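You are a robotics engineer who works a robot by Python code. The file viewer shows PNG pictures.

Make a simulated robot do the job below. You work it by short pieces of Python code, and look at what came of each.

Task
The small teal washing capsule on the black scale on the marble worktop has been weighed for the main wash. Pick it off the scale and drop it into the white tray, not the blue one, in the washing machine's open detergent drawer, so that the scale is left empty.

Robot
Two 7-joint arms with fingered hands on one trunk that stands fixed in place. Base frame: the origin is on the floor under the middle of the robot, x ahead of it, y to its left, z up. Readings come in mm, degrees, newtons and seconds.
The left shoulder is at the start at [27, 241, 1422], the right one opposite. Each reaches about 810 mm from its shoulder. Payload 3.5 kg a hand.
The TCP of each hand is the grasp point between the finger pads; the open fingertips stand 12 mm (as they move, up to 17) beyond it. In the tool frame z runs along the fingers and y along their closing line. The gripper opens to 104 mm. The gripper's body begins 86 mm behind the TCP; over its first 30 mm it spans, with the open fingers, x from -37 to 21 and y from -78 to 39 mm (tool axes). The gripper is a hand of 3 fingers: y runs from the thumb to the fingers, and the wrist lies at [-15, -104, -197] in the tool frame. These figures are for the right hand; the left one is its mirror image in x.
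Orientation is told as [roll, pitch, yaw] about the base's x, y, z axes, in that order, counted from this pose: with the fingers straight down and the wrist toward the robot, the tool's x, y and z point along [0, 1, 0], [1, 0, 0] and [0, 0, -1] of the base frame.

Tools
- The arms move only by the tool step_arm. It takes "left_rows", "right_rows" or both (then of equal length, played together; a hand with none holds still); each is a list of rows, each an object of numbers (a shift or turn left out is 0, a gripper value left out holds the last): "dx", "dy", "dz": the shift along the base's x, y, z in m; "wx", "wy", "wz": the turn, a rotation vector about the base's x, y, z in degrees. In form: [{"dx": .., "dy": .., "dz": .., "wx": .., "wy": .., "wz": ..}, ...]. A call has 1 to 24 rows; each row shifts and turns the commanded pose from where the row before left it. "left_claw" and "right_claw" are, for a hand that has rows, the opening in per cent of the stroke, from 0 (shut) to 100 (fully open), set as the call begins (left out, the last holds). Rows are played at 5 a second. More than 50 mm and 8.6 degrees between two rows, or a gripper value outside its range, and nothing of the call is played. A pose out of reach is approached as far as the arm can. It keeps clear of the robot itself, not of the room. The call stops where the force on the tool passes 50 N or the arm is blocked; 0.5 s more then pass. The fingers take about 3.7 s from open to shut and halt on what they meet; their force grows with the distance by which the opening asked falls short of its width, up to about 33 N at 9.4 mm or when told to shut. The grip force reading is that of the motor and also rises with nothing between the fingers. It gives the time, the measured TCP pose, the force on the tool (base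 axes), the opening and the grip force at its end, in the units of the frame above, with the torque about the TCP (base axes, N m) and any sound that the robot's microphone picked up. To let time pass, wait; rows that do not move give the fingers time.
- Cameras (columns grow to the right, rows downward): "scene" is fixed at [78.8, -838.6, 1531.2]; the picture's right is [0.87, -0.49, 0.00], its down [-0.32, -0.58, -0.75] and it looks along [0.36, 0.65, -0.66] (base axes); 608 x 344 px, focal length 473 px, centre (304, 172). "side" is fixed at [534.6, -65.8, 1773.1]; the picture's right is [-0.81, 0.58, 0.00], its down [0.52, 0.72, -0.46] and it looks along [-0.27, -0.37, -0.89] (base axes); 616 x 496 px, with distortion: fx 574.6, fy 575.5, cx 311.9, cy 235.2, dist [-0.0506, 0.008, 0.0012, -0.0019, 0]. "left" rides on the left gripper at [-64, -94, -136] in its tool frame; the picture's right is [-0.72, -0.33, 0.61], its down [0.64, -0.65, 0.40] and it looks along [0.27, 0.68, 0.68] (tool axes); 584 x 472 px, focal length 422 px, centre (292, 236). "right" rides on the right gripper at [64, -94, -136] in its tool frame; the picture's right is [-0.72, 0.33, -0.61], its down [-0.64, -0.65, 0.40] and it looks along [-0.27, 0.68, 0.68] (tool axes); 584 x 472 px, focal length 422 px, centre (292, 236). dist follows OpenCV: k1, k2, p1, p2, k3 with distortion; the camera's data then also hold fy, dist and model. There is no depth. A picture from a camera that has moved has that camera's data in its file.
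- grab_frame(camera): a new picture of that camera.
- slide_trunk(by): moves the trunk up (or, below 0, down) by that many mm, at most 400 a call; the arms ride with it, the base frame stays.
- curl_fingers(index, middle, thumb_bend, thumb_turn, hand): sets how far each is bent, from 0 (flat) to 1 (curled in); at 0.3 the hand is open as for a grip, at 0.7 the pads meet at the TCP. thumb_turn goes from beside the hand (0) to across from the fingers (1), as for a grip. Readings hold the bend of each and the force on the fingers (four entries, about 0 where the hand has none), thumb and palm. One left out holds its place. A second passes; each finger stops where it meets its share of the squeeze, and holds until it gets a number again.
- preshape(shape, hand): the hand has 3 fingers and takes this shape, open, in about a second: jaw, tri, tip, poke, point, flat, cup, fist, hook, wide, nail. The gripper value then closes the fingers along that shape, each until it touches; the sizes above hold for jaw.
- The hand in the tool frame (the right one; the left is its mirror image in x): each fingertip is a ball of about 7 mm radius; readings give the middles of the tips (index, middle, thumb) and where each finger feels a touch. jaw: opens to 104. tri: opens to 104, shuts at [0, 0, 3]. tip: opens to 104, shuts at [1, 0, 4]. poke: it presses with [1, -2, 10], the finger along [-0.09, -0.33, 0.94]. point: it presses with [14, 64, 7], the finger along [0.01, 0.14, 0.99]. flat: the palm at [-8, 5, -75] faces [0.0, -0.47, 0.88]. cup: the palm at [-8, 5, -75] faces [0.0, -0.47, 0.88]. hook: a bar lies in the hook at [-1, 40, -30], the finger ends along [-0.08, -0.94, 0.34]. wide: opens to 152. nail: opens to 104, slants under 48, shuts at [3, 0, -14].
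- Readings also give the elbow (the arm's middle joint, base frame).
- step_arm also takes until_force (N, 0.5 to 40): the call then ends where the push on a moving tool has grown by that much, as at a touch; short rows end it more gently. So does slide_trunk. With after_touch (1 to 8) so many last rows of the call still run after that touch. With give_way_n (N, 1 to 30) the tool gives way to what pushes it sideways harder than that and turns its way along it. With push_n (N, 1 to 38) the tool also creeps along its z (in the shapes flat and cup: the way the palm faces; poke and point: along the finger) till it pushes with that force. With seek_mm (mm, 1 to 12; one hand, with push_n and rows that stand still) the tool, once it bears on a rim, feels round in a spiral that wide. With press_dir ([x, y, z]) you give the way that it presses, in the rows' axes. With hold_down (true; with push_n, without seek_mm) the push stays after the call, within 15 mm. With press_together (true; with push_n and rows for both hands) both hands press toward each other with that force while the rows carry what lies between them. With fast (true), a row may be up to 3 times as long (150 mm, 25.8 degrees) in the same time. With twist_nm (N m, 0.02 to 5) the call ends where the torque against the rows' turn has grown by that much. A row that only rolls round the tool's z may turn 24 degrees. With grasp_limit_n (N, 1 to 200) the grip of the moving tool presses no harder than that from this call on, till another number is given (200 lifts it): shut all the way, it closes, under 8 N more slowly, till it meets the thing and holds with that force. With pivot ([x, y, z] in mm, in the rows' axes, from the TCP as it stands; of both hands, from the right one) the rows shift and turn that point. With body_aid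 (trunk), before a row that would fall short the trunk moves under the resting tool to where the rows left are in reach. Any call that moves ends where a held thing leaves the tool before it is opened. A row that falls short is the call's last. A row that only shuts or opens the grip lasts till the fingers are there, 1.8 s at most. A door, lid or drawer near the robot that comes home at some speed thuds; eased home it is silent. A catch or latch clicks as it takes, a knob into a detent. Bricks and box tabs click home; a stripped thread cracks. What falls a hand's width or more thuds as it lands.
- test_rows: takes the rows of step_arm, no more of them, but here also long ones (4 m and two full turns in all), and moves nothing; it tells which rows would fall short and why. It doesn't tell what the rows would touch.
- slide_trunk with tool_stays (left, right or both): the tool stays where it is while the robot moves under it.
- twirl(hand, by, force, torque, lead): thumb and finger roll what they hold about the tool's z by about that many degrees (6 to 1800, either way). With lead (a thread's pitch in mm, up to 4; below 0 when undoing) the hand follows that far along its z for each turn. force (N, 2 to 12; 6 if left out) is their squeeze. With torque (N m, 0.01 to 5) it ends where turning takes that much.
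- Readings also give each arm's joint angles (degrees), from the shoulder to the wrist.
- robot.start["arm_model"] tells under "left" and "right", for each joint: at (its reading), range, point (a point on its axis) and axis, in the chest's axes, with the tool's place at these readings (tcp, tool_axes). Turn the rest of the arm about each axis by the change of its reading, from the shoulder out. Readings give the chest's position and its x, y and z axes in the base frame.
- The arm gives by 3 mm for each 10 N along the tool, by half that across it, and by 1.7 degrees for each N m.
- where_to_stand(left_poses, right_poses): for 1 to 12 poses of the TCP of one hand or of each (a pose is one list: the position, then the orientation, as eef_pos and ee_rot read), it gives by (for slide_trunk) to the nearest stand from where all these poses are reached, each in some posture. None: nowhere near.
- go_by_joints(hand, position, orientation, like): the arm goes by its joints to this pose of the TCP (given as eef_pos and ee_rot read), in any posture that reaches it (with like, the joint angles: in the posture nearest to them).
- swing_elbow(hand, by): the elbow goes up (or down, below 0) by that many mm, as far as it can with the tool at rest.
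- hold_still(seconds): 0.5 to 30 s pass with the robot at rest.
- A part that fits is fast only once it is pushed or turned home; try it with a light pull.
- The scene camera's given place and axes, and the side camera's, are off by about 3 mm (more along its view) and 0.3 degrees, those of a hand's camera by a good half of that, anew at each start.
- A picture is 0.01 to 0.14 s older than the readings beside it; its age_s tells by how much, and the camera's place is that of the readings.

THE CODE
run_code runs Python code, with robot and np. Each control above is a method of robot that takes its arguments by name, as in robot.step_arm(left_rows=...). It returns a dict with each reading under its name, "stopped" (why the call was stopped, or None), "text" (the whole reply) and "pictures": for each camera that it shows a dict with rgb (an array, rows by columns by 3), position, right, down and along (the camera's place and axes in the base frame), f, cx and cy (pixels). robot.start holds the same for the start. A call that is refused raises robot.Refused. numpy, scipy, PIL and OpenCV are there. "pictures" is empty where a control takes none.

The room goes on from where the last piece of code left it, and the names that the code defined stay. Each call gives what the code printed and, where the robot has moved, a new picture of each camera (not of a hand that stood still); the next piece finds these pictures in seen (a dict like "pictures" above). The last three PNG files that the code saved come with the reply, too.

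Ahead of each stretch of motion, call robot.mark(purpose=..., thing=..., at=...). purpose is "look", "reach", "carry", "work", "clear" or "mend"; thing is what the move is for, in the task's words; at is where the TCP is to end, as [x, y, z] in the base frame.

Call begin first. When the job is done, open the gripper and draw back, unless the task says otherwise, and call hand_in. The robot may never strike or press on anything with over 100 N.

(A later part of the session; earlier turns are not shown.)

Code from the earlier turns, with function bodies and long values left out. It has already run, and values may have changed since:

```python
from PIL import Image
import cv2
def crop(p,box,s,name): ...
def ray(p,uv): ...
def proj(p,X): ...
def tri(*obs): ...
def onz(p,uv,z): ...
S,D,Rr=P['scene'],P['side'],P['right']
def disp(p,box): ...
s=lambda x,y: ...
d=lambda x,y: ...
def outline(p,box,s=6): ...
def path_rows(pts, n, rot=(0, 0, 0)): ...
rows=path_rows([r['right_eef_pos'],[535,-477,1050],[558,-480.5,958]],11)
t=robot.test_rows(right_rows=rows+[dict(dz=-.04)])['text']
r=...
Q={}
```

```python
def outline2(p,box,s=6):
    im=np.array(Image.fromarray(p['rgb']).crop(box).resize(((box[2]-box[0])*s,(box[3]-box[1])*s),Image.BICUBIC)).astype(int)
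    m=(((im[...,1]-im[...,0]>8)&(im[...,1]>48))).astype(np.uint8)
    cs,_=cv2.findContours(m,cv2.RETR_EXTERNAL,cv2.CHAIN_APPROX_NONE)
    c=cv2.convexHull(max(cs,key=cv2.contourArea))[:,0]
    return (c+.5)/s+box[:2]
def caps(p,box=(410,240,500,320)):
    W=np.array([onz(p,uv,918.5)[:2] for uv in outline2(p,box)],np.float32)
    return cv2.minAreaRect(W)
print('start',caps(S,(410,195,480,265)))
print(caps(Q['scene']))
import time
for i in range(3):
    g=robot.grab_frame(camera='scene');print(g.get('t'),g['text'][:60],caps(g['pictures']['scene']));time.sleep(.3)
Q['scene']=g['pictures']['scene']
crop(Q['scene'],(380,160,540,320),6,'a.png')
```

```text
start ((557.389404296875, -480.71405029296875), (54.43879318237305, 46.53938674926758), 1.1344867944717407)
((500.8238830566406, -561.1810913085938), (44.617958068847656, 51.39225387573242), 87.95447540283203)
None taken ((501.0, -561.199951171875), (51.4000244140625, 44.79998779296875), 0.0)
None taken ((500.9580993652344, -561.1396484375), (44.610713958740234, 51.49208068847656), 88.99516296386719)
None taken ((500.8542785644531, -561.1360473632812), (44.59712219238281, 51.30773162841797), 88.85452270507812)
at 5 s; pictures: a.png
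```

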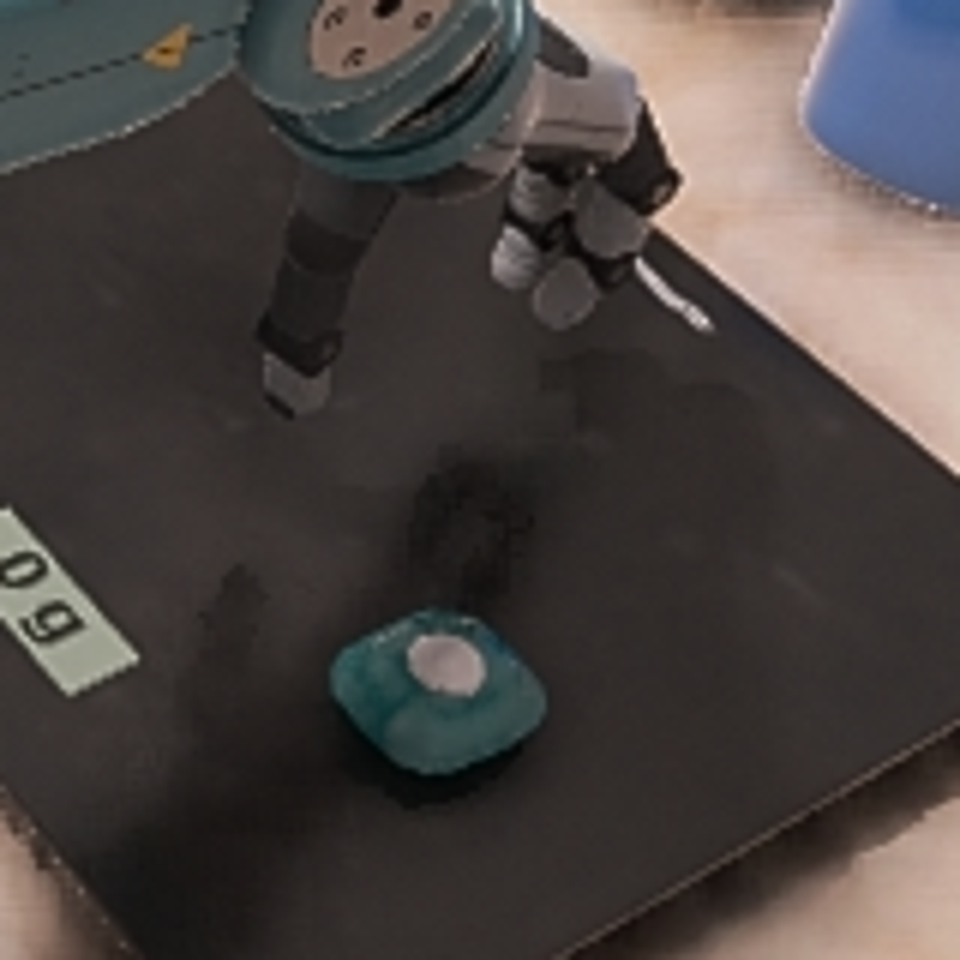

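```python
robot.mark(purpose="reach",thing="teal washing capsule",at=[502,-561,923])
rows=path_rows([[558,-480.5,958],[510,-550,960],[502,-561,948]],6)
r=robot.step_arm(right_rows=rows)
def show(r):
    print(r['stopped'])
    print('\n'.join(l for l in r['text'].split('\n') if not l.startswith(('left','chest','trunk'))))
show(r)
```

```text
None
t: 6.5
right_eef_pos: [502.8, -560.3, 947.1]
right_ee_rot: [0.1, 0.0, 0.0]
right_ft_force: [-0.6, -0.1, -0.1]
right_ft_torque: [0.01, 0.0, 0.0]
right_gripper_width: 69.8
right_finger_force: 0.0
right_shape: jaw
right_bend: [0.43, 0.43, 0.44, 0.99]
right_finger forces: [0.1, 0.0, 0.0, 0.0, 0.0, 0.0]
right_fingertips: [[6.2, 42.4, 4.0], [-11.3, 41.6, 3.4], [0.6, -42.9, 3.6]]
right_joint angles: [29.4, 57.1, -23.7, 59.7, 72.9, -45.9, -19.1]
right_elbow: [140.1, -490.5, 1197.8]
right joints allow a turn about the tool's z of: [110.0, -30.0]
at 7 s; pictures: scene, right, side
```

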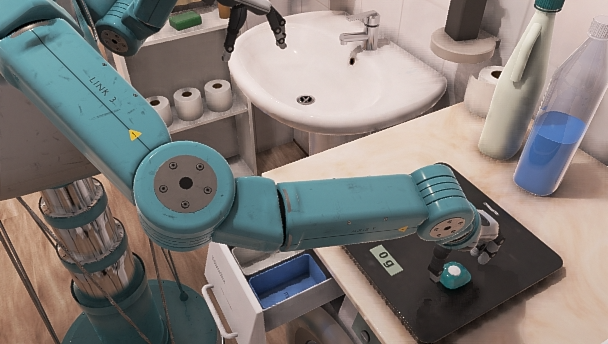

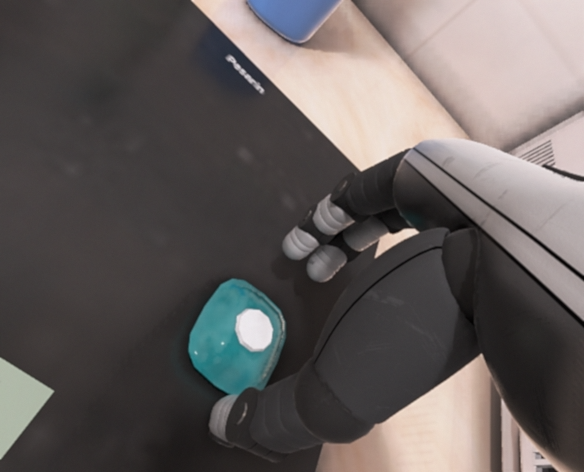

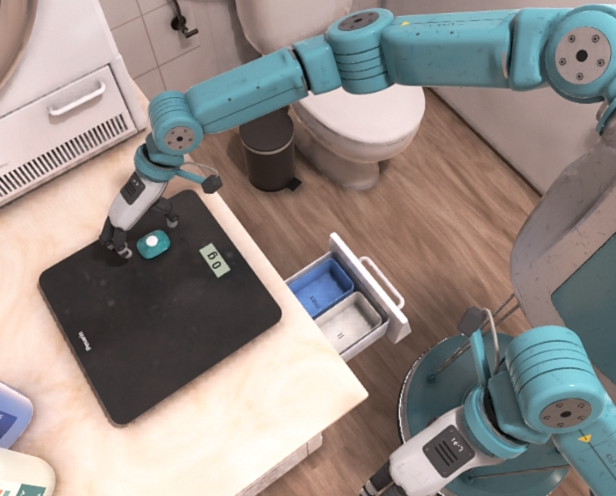

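```python
for c in ('scene','side','right'):
    g=robot.grab_frame(camera=c);Q[c]=g['pictures'][c]
def dot(p,box):
    a=p['rgb'][box[1]:box[3],box[0]:box[2]].astype(int)
    m=(a[...,0]>150).astype(np.uint8)
    n,l,st,ce=cv2.connectedComponentsWithStats(m);i=1+np.argmax(st[1:,4])
    return ce[i]+box[:2]+.5
obs=[(Q['scene'],dot(Q['scene'],(443,260,466,282))),(Q['side'],dot(Q['side'],(141,231,163,252))),(Q['right'],dot(Q['right'],(228,300,280,358)))]
print(tri(*obs),tri(obs[0],obs[2]))
W=np.array([onz(Q['right'],uv,918.5)[:2] for uv in outline2(Q['right'],(180,270,295,400))],np.float32)
print(cv2.minAreaRect(W))
crop(Q['right'],(170,190,400,460),4,'a.png')
from scipy.spatial.transform import Rotation as Ro
R0=np.array([[0,1,0],[1,0,0],[0,0,-1.]]).T
def toolR(r): return Ro.from_euler('xyz',r['right_ee_rot'],degrees=True).as_matrix()@R0
for t in r['right_fingertips']:
    X=np.array(r['right_eef_pos'])+toolR(r)@t
    print(X.round(1),(proj(Q['right'],X)-[170,190])*4)
```

```text
(array([ 501.9, -561.5,  929.9]), [1.6, 1.1, 0.5]) (array([ 500.7, -561.2,  930.7]), [1.0, 1.0])
((502.7464904785156, -562.1734619140625), (44.96330642700195, 54.07890319824219), 85.70012664794922)
[ 545.2 -554.1  943.1] [486.58566631 208.02026102]
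[ 544.4 -571.6  943.7] [590.05387702 301.20470599]
[ 459.9 -559.7  943.5] [215.02035655 899.23565516]
at 7 s; pictures: a.png
```

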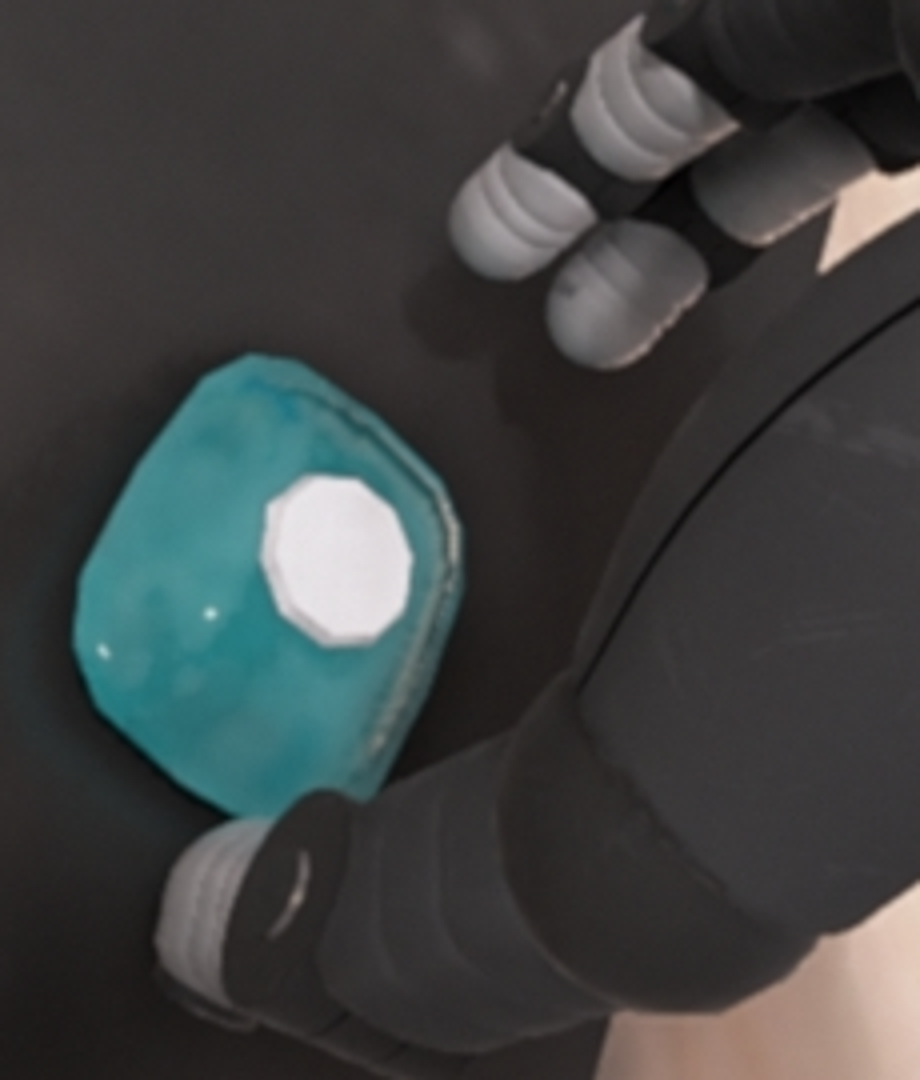

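```python
robot.mark(purpose="reach",thing="teal washing capsule",at=[502,-560.5,920.5])
r=robot.step_arm(right_rows=[dict(dx=-.0003,dz=-.010),dict(dx=-.0002,dz=-.009),dict(dz=-.005),dict(dz=-.0025)],until_force=2.5)
show(r)
g=r['pictures']['right']
W=np.array([onz(g,uv,918.5)[:2] for uv in outline2(g,(190,230,350,420))],np.float32)
c=cv2.minAreaRect(W);print(c)
if abs(c[0][0]-502)<6 and abs(c[0][1]+561)<7:
    r=robot.step_arm(right_rows=[{}]*6,right_claw=0,grasp_limit_n=6)
    show(r)
```

```text
None
t: 8.1
right_eef_pos: [501.6, -560.5, 920.2]
right_ee_rot: [0.0, -0.1, 0.0]
right_ft_force: [0.2, -0.4, 1.5]
right_ft_torque: [-0.06, -0.05, 0.01]
right_gripper_width: 69.3
right_finger_force: 0.2
right_shape: jaw
right_bend: [0.43, 0.43, 0.44, 0.99]
right_finger forces: [0.0, 1.8, 0.0, 0.0, 0.0, 0.1]
right_fingertips: [[6.2, 42.4, 4.0], [-11.3, 41.6, 3.4], [0.6, -42.9, 3.6]]
right_touch: [-, [-8.9, 42.2, 11.8], -]
right_joint angles: [29.6, 54.0, -23.9, 55.0, 73.3, -43.4, -23.1]
right_elbow: [141.7, -475.4, 1188.1]
right joints allow a turn about the tool's z of: [110.0, -20.0]
Traceback (most recent call last):
  File "code13", line 5, in <module>
    g=r['pictures']['right']
      ~~~~~~~~~~~~~^^^^^^^^^
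KeyError: 'right'
at 8 s; pictures: scene, right, side
```

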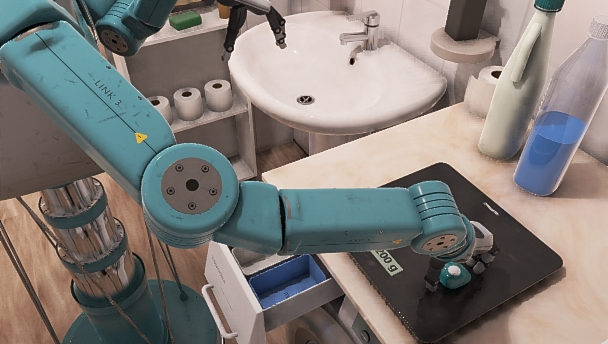

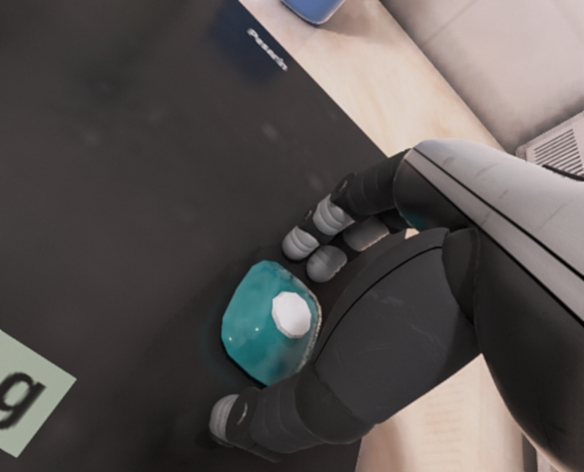

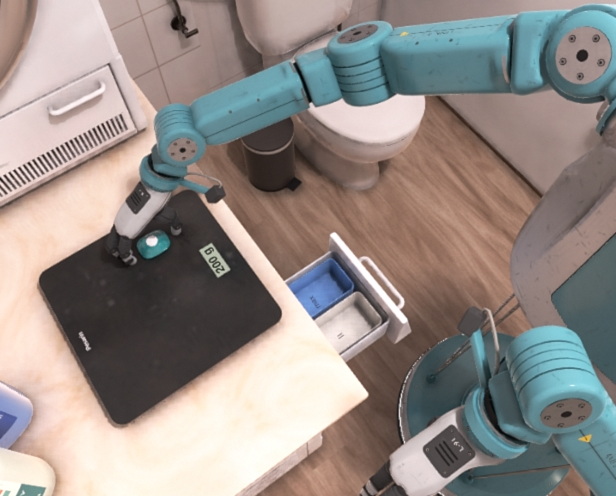

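```python
robot.mark(purpose="reach",thing="teal washing capsule",at=[502,-560.5,921.3])
r=robot.step_arm(right_rows=[dict(dz=.0012)]+[dict(dz=0)]*7,right_claw=0,grasp_limit_n=6)
show(r)
```

```text
None
t: 10.0
right_eef_pos: [501.3, -560.5, 920.4]
right_ee_rot: [0.0, 0.0, 0.0]
right_ft_force: [0.0, 0.1, 2.1]
right_mean force: [0.22, 0.02, 1.25]
right_ft_torque: [-0.02, -0.04, 0.01]
right_gripper_width: 39.9
right_finger_force: 5.8
right_shape: jaw
right_bend: [0.55, 0.55, 0.55, 1.0]
right_finger forces: [3.5, 2.9, 0.0, 0.1, 5.3, 0.0]
right_fingertips: [[6.2, 25.8, 4.1], [-11.0, 26.5, 4.1], [0.4, -29.3, 3.2]]
right_touch: [[5.5, 21.1, 3.8], [-9.6, 22.0, 6.8], [-0.3, -23.2, 3.6]]
right_joint angles: [29.6, 54.1, -23.9, 55.1, 73.3, -43.6, -22.9]
right_elbow: [145.2, -478.1, 1189.3]
right joints allow a turn about the tool's z of: [110.0, -20.0]
at 10 s; pictures: scene, right, side
```

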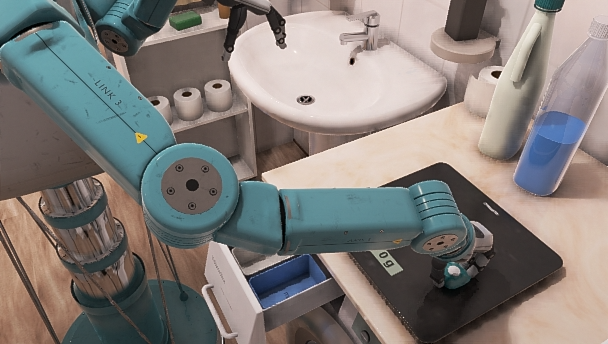

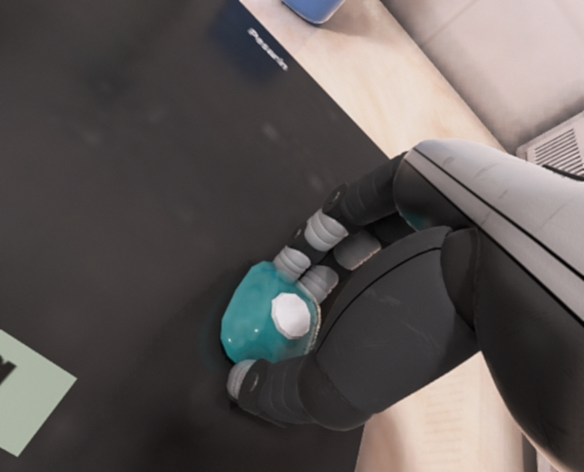

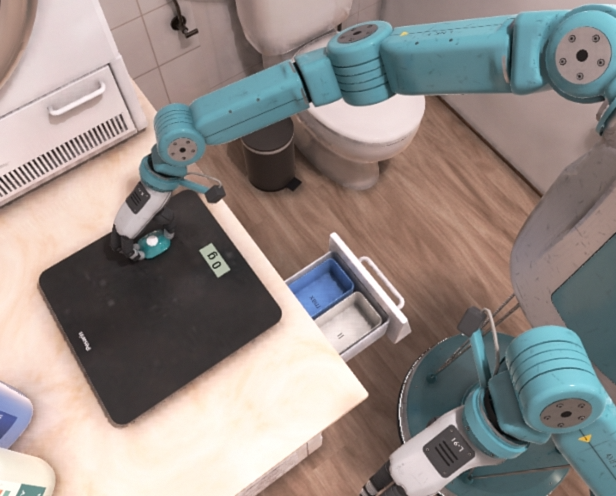

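```python
H=dict(seen); rH=r
crop(H['scene'],(415,205,505,295),10,'a.png')
crop(H['side'],(100,175,190,265),10,'b.png')
crop(H['right'],(200,120,500,440),3,'c.png')
rows=path_rows([[501.5,-561,922],[501.5,-561,1010],[400,-430,970],[285,-290,985],[288,-290,900]],16)
print(robot.test_rows(right_rows=rows+[dict(dx=.008,dz=-.125)])['text'])
```

```text
every row is in reach
right fingertips at the last pose, as now bent (base frame): [[322.0, -284.0, 770.0], [323.0, -301.0, 770.0], [267.0, -290.0, 771.0]]
at 10 s; pictures: scene, side, a.png, b.png, c.png
```

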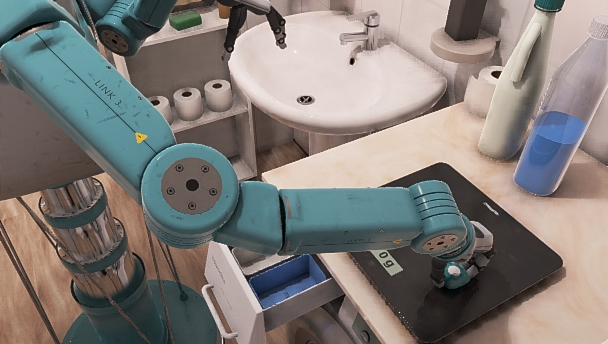

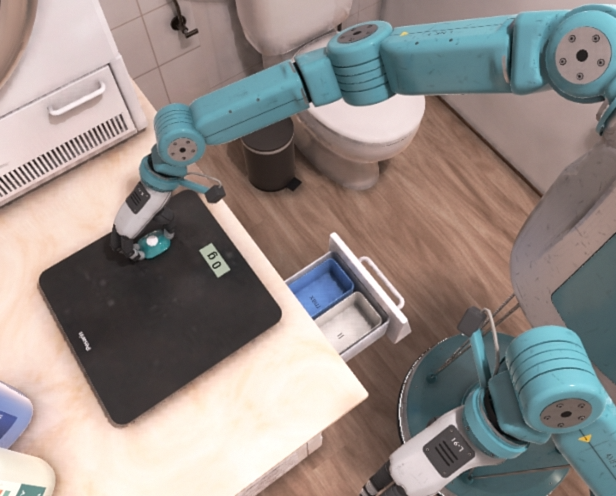

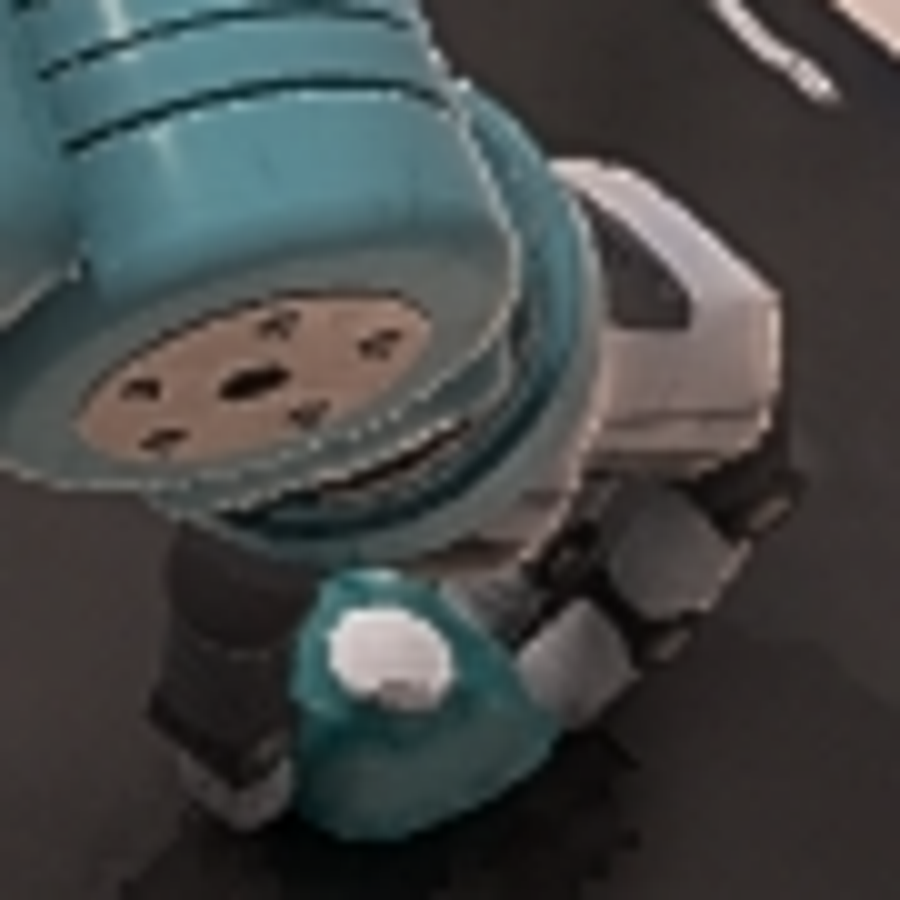

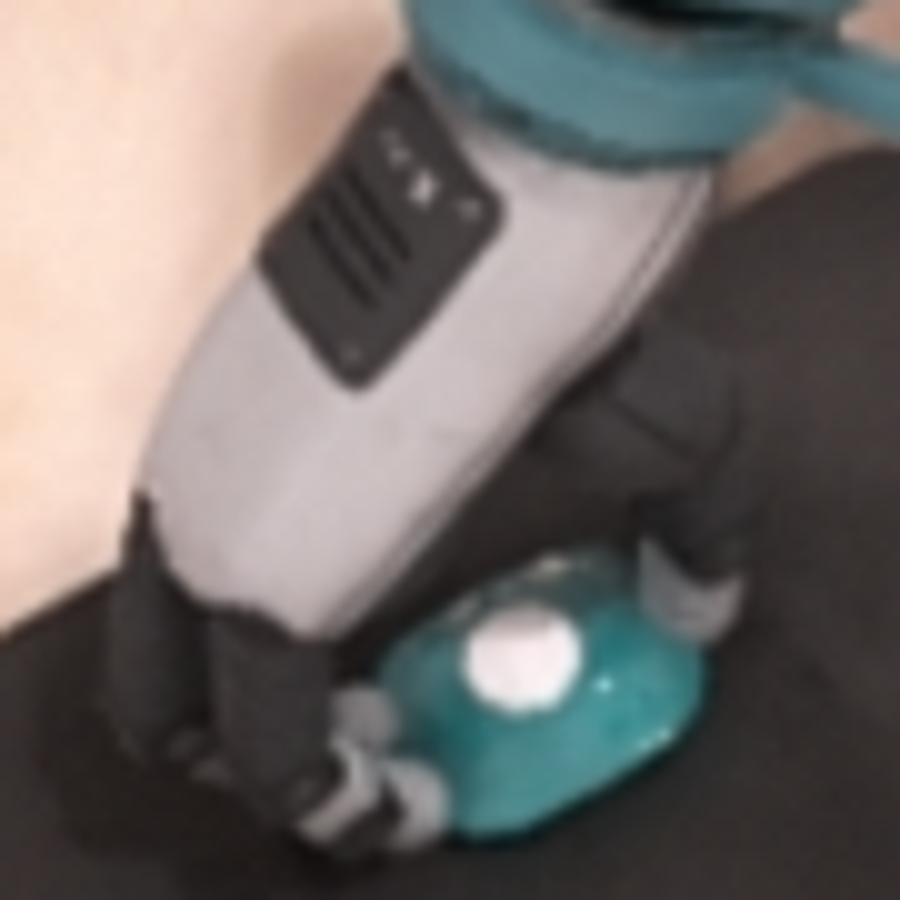

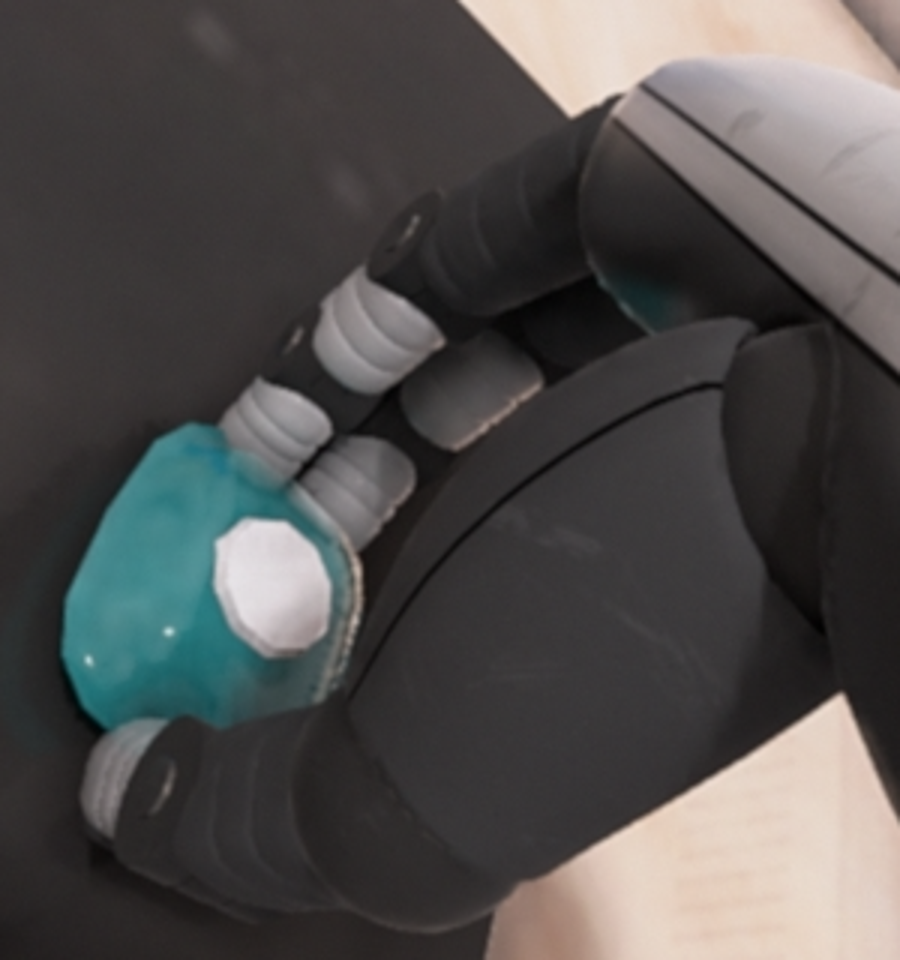

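```python
T=np.array(rH['right_eef_pos'])
for n,a,b in (('PIP',(305,790),(403,232)),('DIP',(365,835),(295,338))):
    X,e=tri((H['side'],(100+a[0]/10,175+a[1]/10)),(H['right'],(200+b[0]/3,120+b[1]/3)));print(n,X-T,e)
X,e=tri((H['scene'],(415+762/10,205+513/10)),(H['side'],(100+180/10,175+742/10)));print('mid PIP',X-T,e)
robot.mark(purpose="carry",thing="teal washing capsule to the white tray",at=[294,-291,785])
rows=path_rows([[501.5,-561,922],[501.5,-561,1010],[400,-430,970],[283,-290,985],[286,-290,900]],16)
print(np.round(np.cumsum([[q['dx'],q['dy'],q['dz']] for q in rows],0)*1e3+[501.5,-561,922]))
r=robot.step_arm(right_rows=rows)
show(r)
```

```text
PIP [41.2 14.9 36.3] [0.3, 0.3]
DIP [37.3 12.5 11.1] [0.2, 0.2]
mid PIP [ 55.6 -13.9  23.8] [2.3, 2.3]
[[ 501. -560.  932.]
 [ 497. -556.  946.]
 [ 488. -544.  961.]
 [ 473. -525.  970.]
 [ 455. -502.  976.]
 [ 435. -477.  978.]
 [ 414. -451.  978.]
 [ 393. -424.  976.]
 [ 371. -397.  973.]
 [ 350. -371.  968.]
 [ 330. -347.  961.]
 [ 313. -325.  952.]
 [ 299. -307.  940.]
 [ 290. -295.  924.]
 [ 286. -291.  910.]
 [ 286. -290.  900.]]
None
t: 13.7
right_eef_pos: [286.9, -289.8, 899.7]
right_ee_rot: [0.0, 0.0, 0.0]
right_ft_force: [-0.1, -0.4, 0.4]
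right_ft_torque: [-0.01, 0.02, 0.0]
right_gripper_width: 39.2
right_finger_force: 6.0
right_shape: jaw
right_bend: [0.55, 0.55, 0.55, 1.0]
right_finger forces: [3.4, 1.9, 0.1, 0.1, 5.4, 0.0]
right_fingertips: [[6.2, 25.8, 4.1], [-11.0, 26.5, 4.1], [0.4, -29.3, 3.2]]
right_touch: [[6.0, 20.6, 4.7], [-11.3, 20.5, 3.8], [-0.1, -23.1, 3.1]]
right_joint angles: [-21.2, 59.2, -25.2, 131.2, 0.6, -55.7, 62.1]
right_elbow: [-8.2, -494.8, 1184.0]
right joints allow a turn about the tool's z of: [100.0, -40.0]
at 14 s; pictures: scene, right, side
```

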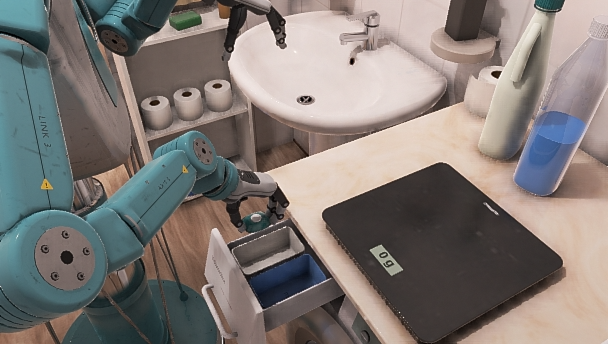

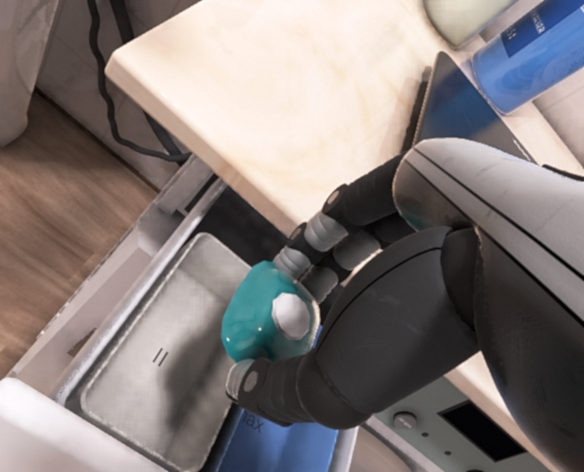

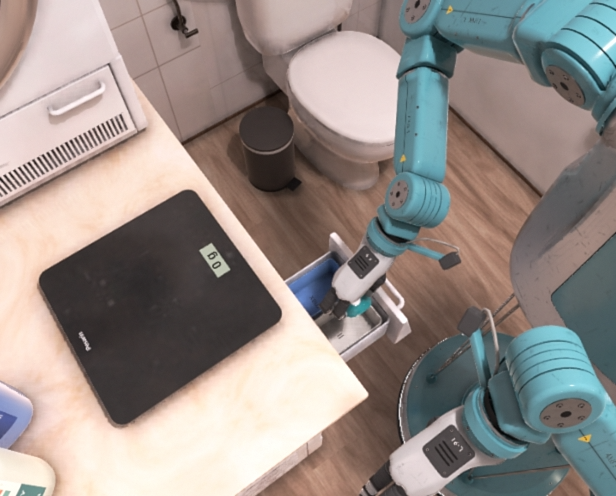

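```python
A=dict(seen); T=np.array(r['right_eef_pos'])
print('II',tri((D,d(424,695)),(A['right'],(161,357))))
for n,uv in dict(farleft=(201,233),nearleft=(81,403)).items(): print(n,onz(A['right'],uv,808))
print(tri((S,s(590,128)),(A['right'],(201,233))),tri((S,s(253,268)),(A['right'],(81,403)),(D,d(668,615))))
print('right rim',onz(A['right'],(218,437),808),'left rim',onz(A['right'],(140,313),808))
print('worktop corner',tri((S,(262,175)),(D,(368,395)),(A['right'],(111,54))))
print('front inner top edge',onz(A['right'],(15,378),848),onz(A['right'],(160,466),848))
crop(A['scene'],(190,140,330,280),7,'a.png')
crop(A['side'],(300,220,440,360),7,'b.png')
crop(A['right'],(0,180,300,472),3,'c.png')
```

```text
II (array([ 307.3, -292.2,  752.1]), [0.4, 0.4])
farleft [ 367.5 -256.6  808. ]
nearleft [ 245.6 -258.2  808. ]
(array([ 366.5, -256.7,  808.4]), [0.6, 0.6]) (array([ 245. , -257.7,  807.1]), [2.7, 0.9, 1.9])
right rim [ 266.9 -330.   808. ] left rim [ 298.  -255.5  808. ]
worktop corner (array([ 357.1, -163.8,  881.6]), [2.0, 1.3, 1.5])
front inner top edge [ 231.9 -227.8  848. ] [ 232.3 -293.4  848. ]
at 14 s; pictures: a.png, b.png, c.png
```

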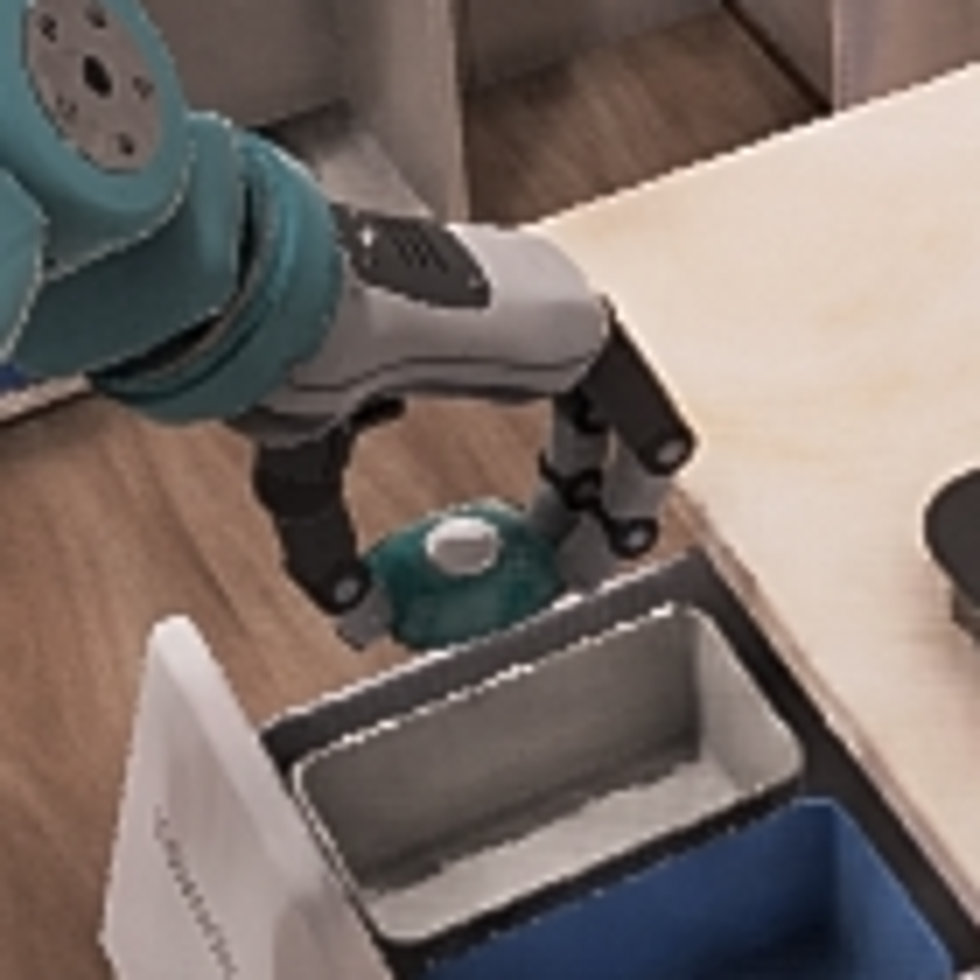

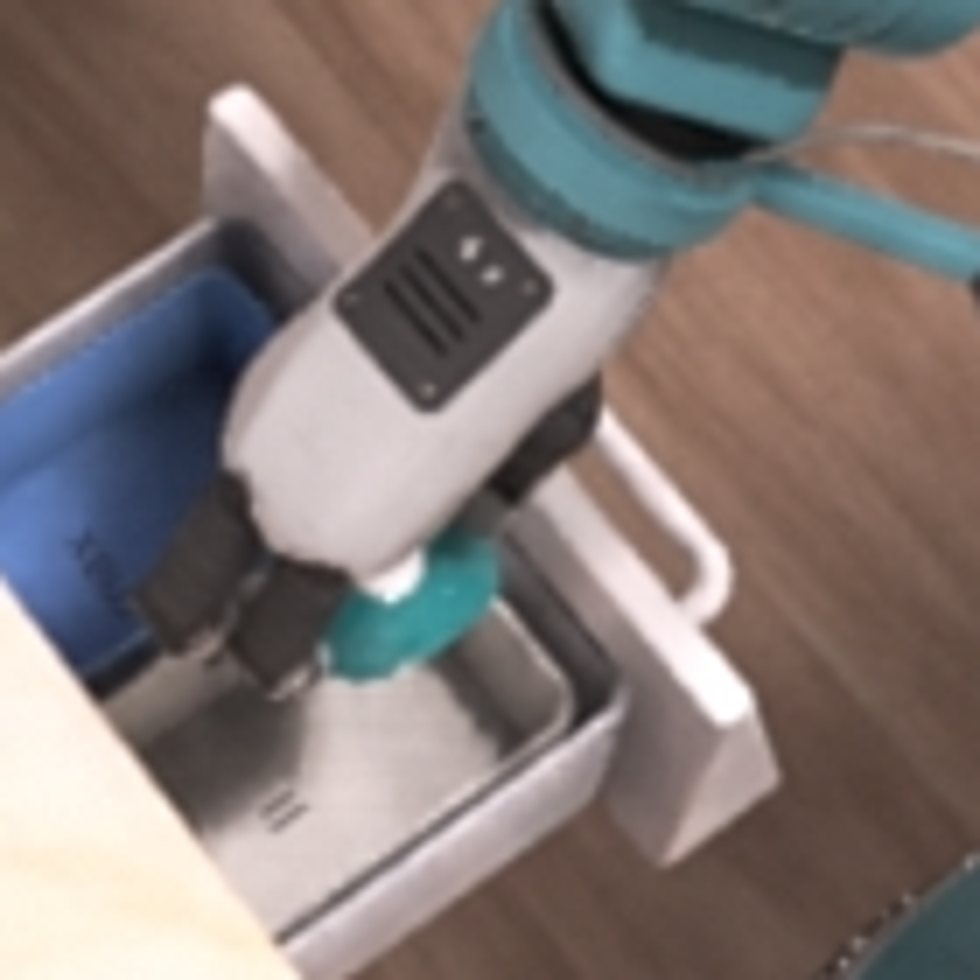

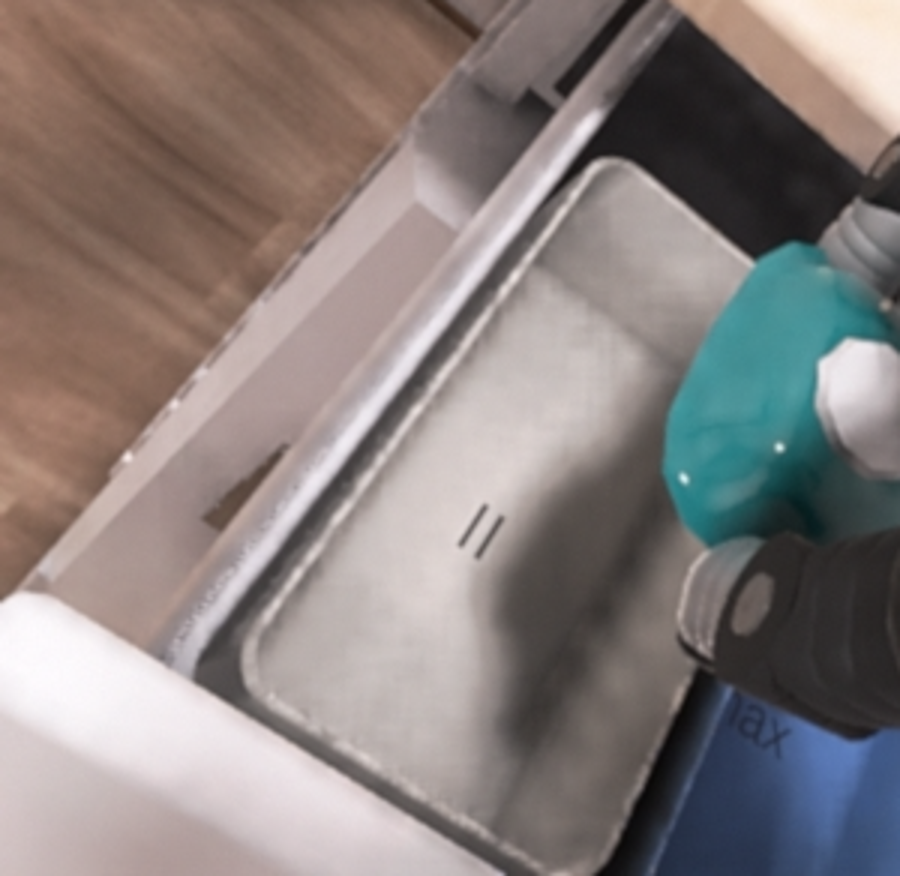

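```python
def ony(p,uv,y):
    o,dd=ray(p,uv);return o+dd*(y-o[1])/dd[1]
for n,uv,dy in [('thumb tip',(337,632),0),('thumb IP',(290,570),0),('thumb',(280,520),0),('thumb MCP',(254,485),0),('thumb base',(257,440),0),('heel',(228,422),-10),('flange',(92,385),-15),('PIP out',(696,445),-14),('PIP axis',(670,452),-22),('DIP out',(657,535),-13),('knuckle',(610,305),-18),('thumb IP axis',(345,590),-9)]:
    print(n,(ony(A['scene'],(190+uv[0]/7,140+uv[1]/7),T[1]+dy)-T).round(1))
for z in (25,35):
    print('mid PIP outer, side cam',onz(A['side'],(300+130/7,220+603/7),T[2]+z)-T,onz(A['side'],(300+172/7,220+653/7),T[2]+z)-T)
print('mid PIP axis',tri((dict(A['scene'],position=A['scene']['position']-T),(190+670/7,140+452/7)),(dict(H['scene'],position=H['scene']['position']-rH['right_eef_pos']),(415+762/10,205+513/10))))
for z in (45,60,75):
    print('thumb outer, side cam',onz(A['side'],(300+603/7,220+400/7),T[2]+z)-T)
```

```text
thumb tip [-37.3  -0.   -6.8]
thumb IP [-47.1  -0.   21.7]
thumb [-47.7  -0.   40.1]
thumb MCP [-52.8  -0.   54.9]
thumb base [-50.4  -0.   69.1]
heel [-59.4 -10.   88.3]
flange [-89.8 -15.  119. ]
PIP out [ 59.6 -14.   25.6]
PIP axis [ 48.2 -22.   35.8]
DIP out [ 48.  -13.   -2.9]
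knuckle [ 35.6 -18.   88.9]
thumb IP axis [-36.6  -9.   17.4]
mid PIP outer, side cam [ 58.2 -22.9  25. ] [57.5 -8.  25. ]
mid PIP outer, side cam [ 60.4 -20.   35. ] [59.7 -5.2 35. ]
mid PIP axis (array([ 49.6, -19.4,  33.4]), [0.4, 0.4])
thumb outer, side cam [-51.3   5.7  45. ]
thumb outer, side cam [-45.9   9.7  60. ]
thumb outer, side cam [-40.5  13.6  75. ]
at 14 s; pictures: none, as the robot has not moved
```

```python
robot.mark(purpose="carry",thing="teal washing capsule into the white tray",at=[300,-291,783])
pts=np.array([[286,-290,900],[286.5,-290.3,887],[287,-290.6,868],[287.5,-291,849],[288,-291,832],[289.5,-291,817],[293,-291,804],[297,-291,794],[299.3,-291,787],[300,-291,783]])
def torows(pts): return [dict(dx=float(a[0]/1e3),dy=float(a[1]/1e3),dz=float(a[2]/1e3)) for a in np.diff(np.array(pts,float),axis=0)]
r=robot.step_arm(right_rows=torows(pts),until_force=4)
show(r)
```

```text
None
t: 18.9
right_eef_pos: [299.7, -291.7, 781.0]
right_ee_rot: [0.0, 0.0, 0.0]
right_ft_force: [0.6, 0.9, -0.2]
right_ft_torque: [-0.03, 0.0, -0.03]
right_gripper_width: 39.2
right_finger_force: 5.8
right_shape: jaw
right_bend: [0.55, 0.55, 0.55, 1.0]
right_finger forces: [3.3, 2.4, 0.0, 0.0, 5.7, 0.0]
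right_fingertips: [[6.2, 25.8, 4.1], [-11.0, 25.9, 3.9], [0.4, -29.3, 3.2]]
right_touch: [[6.3, 20.9, 4.5], [-10.1, 21.3, 4.1], [-0.5, -23.0, 2.8]]
right_joint angles: [-14.3, 44.8, -32.6, 104.5, -7.6, -39.6, 59.0]
right_elbow: [-5.8, -442.5, 1119.7]
right joints allow a turn about the tool's z of: [100.0, -40.0]
at 19 s; pictures: scene, right, side
```

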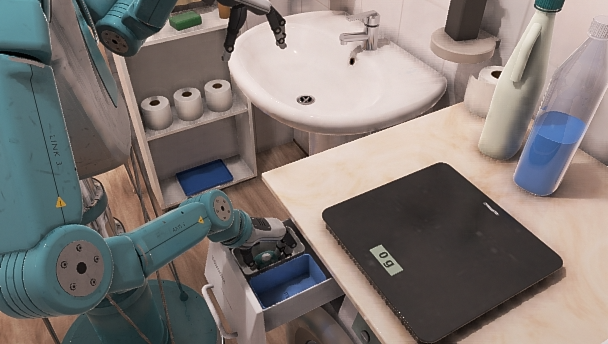

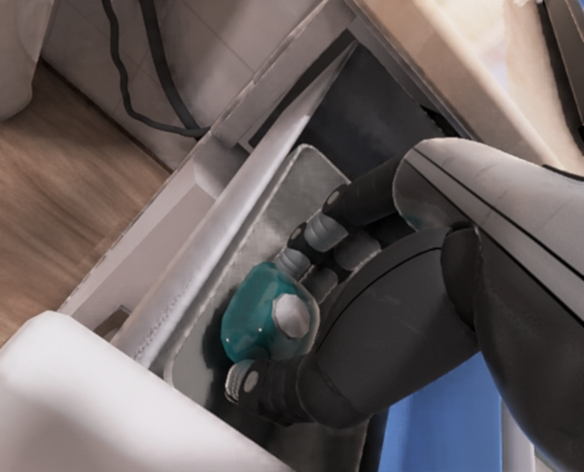

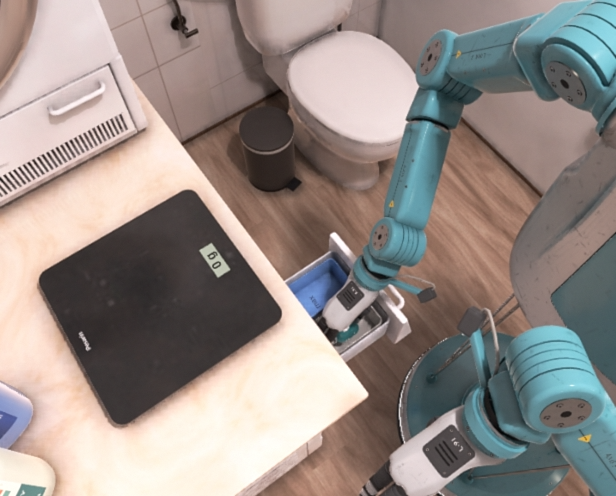

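```python
robot.mark(purpose="clear",thing="teal washing capsule in the white tray",at=[300,-291,782])
r=robot.step_arm(right_rows=[dict(dz=0)]*2,right_claw=53)
show(r)
```

```text
None
t: 20.3
right_eef_pos: [299.8, -291.6, 781.1]
right_ee_rot: [0.0, 0.0, 0.0]
right_ft_force: [0.1, -0.2, 0.2]
right_mean force: [-0.11, -0.15, -0.12]
right_ft_torque: [0.0, -0.02, -0.01]
right_gripper_width: 54.3
right_finger_force: 0.0
right_shape: jaw
right_bend: [0.49, 0.48, 0.49, 1.0]
right_finger forces: [0.0, 0.1, 0.0, 0.1, 0.1, 0.0]
right_fingertips: [[6.3, 34.0, 4.7], [-11.2, 34.7, 4.4], [0.0, -35.7, 3.1]]
right_joint angles: [-14.3, 44.8, -32.6, 104.6, -7.6, -39.6, 59.0]
right_elbow: [-5.8, -442.5, 1119.7]
right joints allow a turn about the tool's z of: [100.0, -40.0]
at 20 s; pictures: scene, right, side
```

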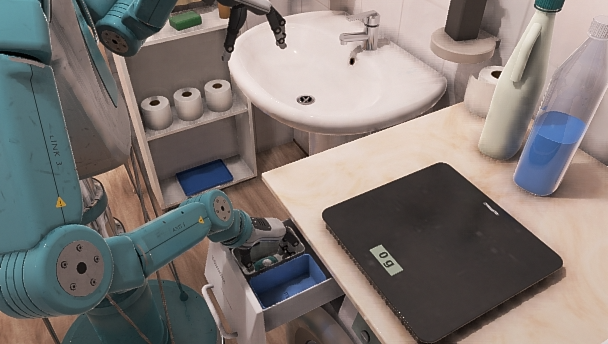

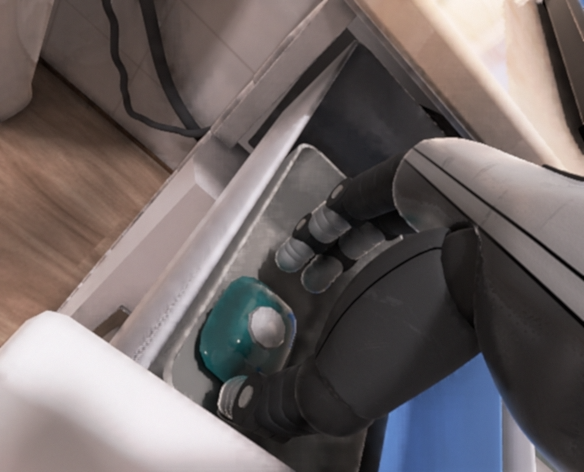

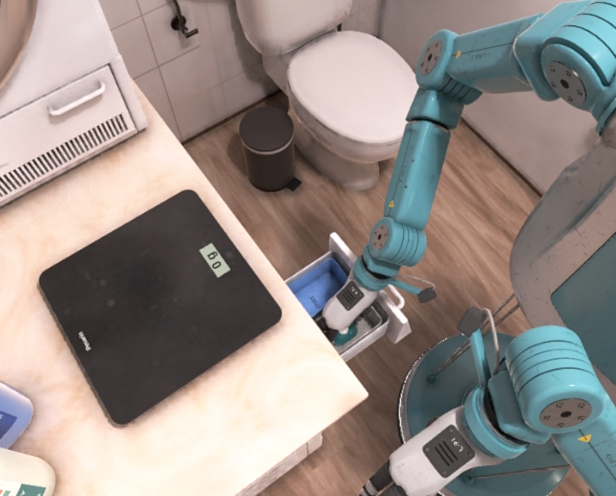

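```python
print([ (z,proj(A['right'],[357,-164,z]).round(1)) for z in (881,870,860,850)])
robot.mark(purpose="clear",thing="detergent drawer",at=[290,-330,1010])
pts=[[300,-291,783],[300,-291,790],[298.5,-291,799],[294.5,-291,808],[290.5,-291,817],[289,-291,828],[288.5,-291,845],[287.5,-291,862]]
r=robot.step_arm(right_rows=torows(pts),until_force=4)
show(r)
if r['stopped'] is None:
    rows=torows([[287.5,-291,862],[284,-291,882],[281,-293,908],[281,-299,936],[284,-309,963],[287,-320,986],[289,-327,1002],[290,-330,1010]])
    r=robot.step_arm(right_rows=rows,right_claw=100)
    show(r)
```

```text
[(881, array([110.8,  58.7])), (870, array([103.6,  74.1])), (860, array([97.5, 87.2])), (850, array([91.7, 99.5]))]
None
t: 24.1
right_eef_pos: [286.6, -291.3, 861.4]
right_ee_rot: [0.0, 0.1, 0.0]
right_ft_force: [-0.3, -0.1, 0.5]
right_ft_torque: [0.01, -0.03, 0.0]
right_gripper_width: 54.3
right_finger_force: 0.1
right_shape: jaw
right_bend: [0.49, 0.48, 0.49, 1.0]
right_finger forces: [0.0, 0.1, 0.1, 0.0, 0.0, 0.0]
right_fingertips: [[6.3, 34.0, 4.7], [-11.2, 34.7, 4.4], [0.0, -35.7, 3.1]]
right_joint angles: [-19.8, 55.5, -28.3, 123.9, -2.8, -50.8, 61.8]
right_elbow: [-7.5, -480.1, 1161.1]
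right joints allow a turn about the tool's z of: [110.0, -40.0]
None
t: 25.8
right_eef_pos: [287.5, -321.9, 988.9]
right_ee_rot: [0.1, 0.0, 0.0]
right_ft_force: [-0.5, 0.2, -0.1]
right_ft_torque: [-0.01, 0.0, -0.01]
right_gripper_width: 98.9
right_finger_force: 0.1
right_shape: jaw
right_bend: [0.3, 0.3, 0.33, 0.97]
right_finger forces: [0.0, 0.1, 0.1, 0.0, 0.0, 0.1]
right_fingertips: [[5.9, 57.9, 2.7], [-11.9, 58.4, 3.5], [0.0, -60.3, 2.5]]
right_joint angles: [-36.4, 95.6, -9.7, 144.0, 5.4, -52.7, 92.3]
right_elbow: [76.0, -541.3, 1343.4]
right hand out of reach, approached as far as the arm can: row 6 (row 6: joint 4 at its end (1 is at the shoulder); short by 14.0 mm and 0.0 degrees)
right joints allow a turn about the tool's z of: [0.0, -220.0]
at 26 s; pictures: scene, right, side
```

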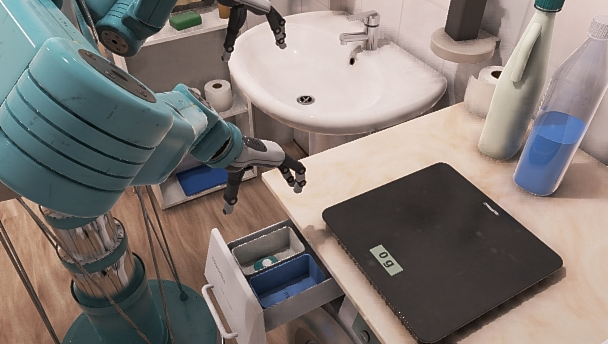

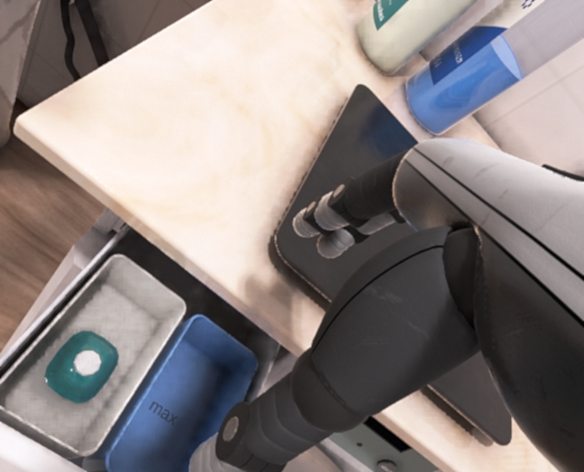

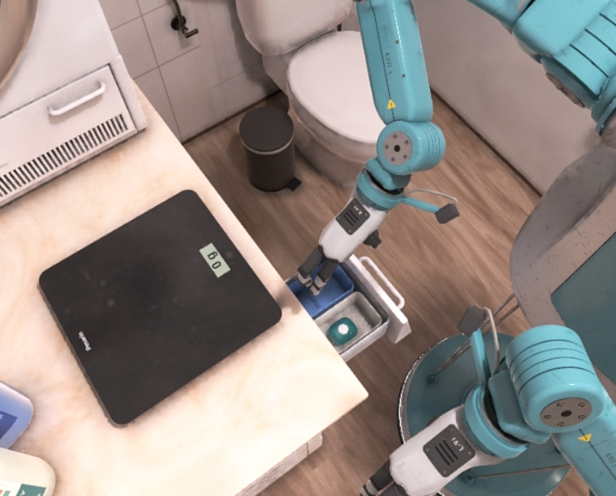

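Request:
hand_in()

```text
Handed in.
```

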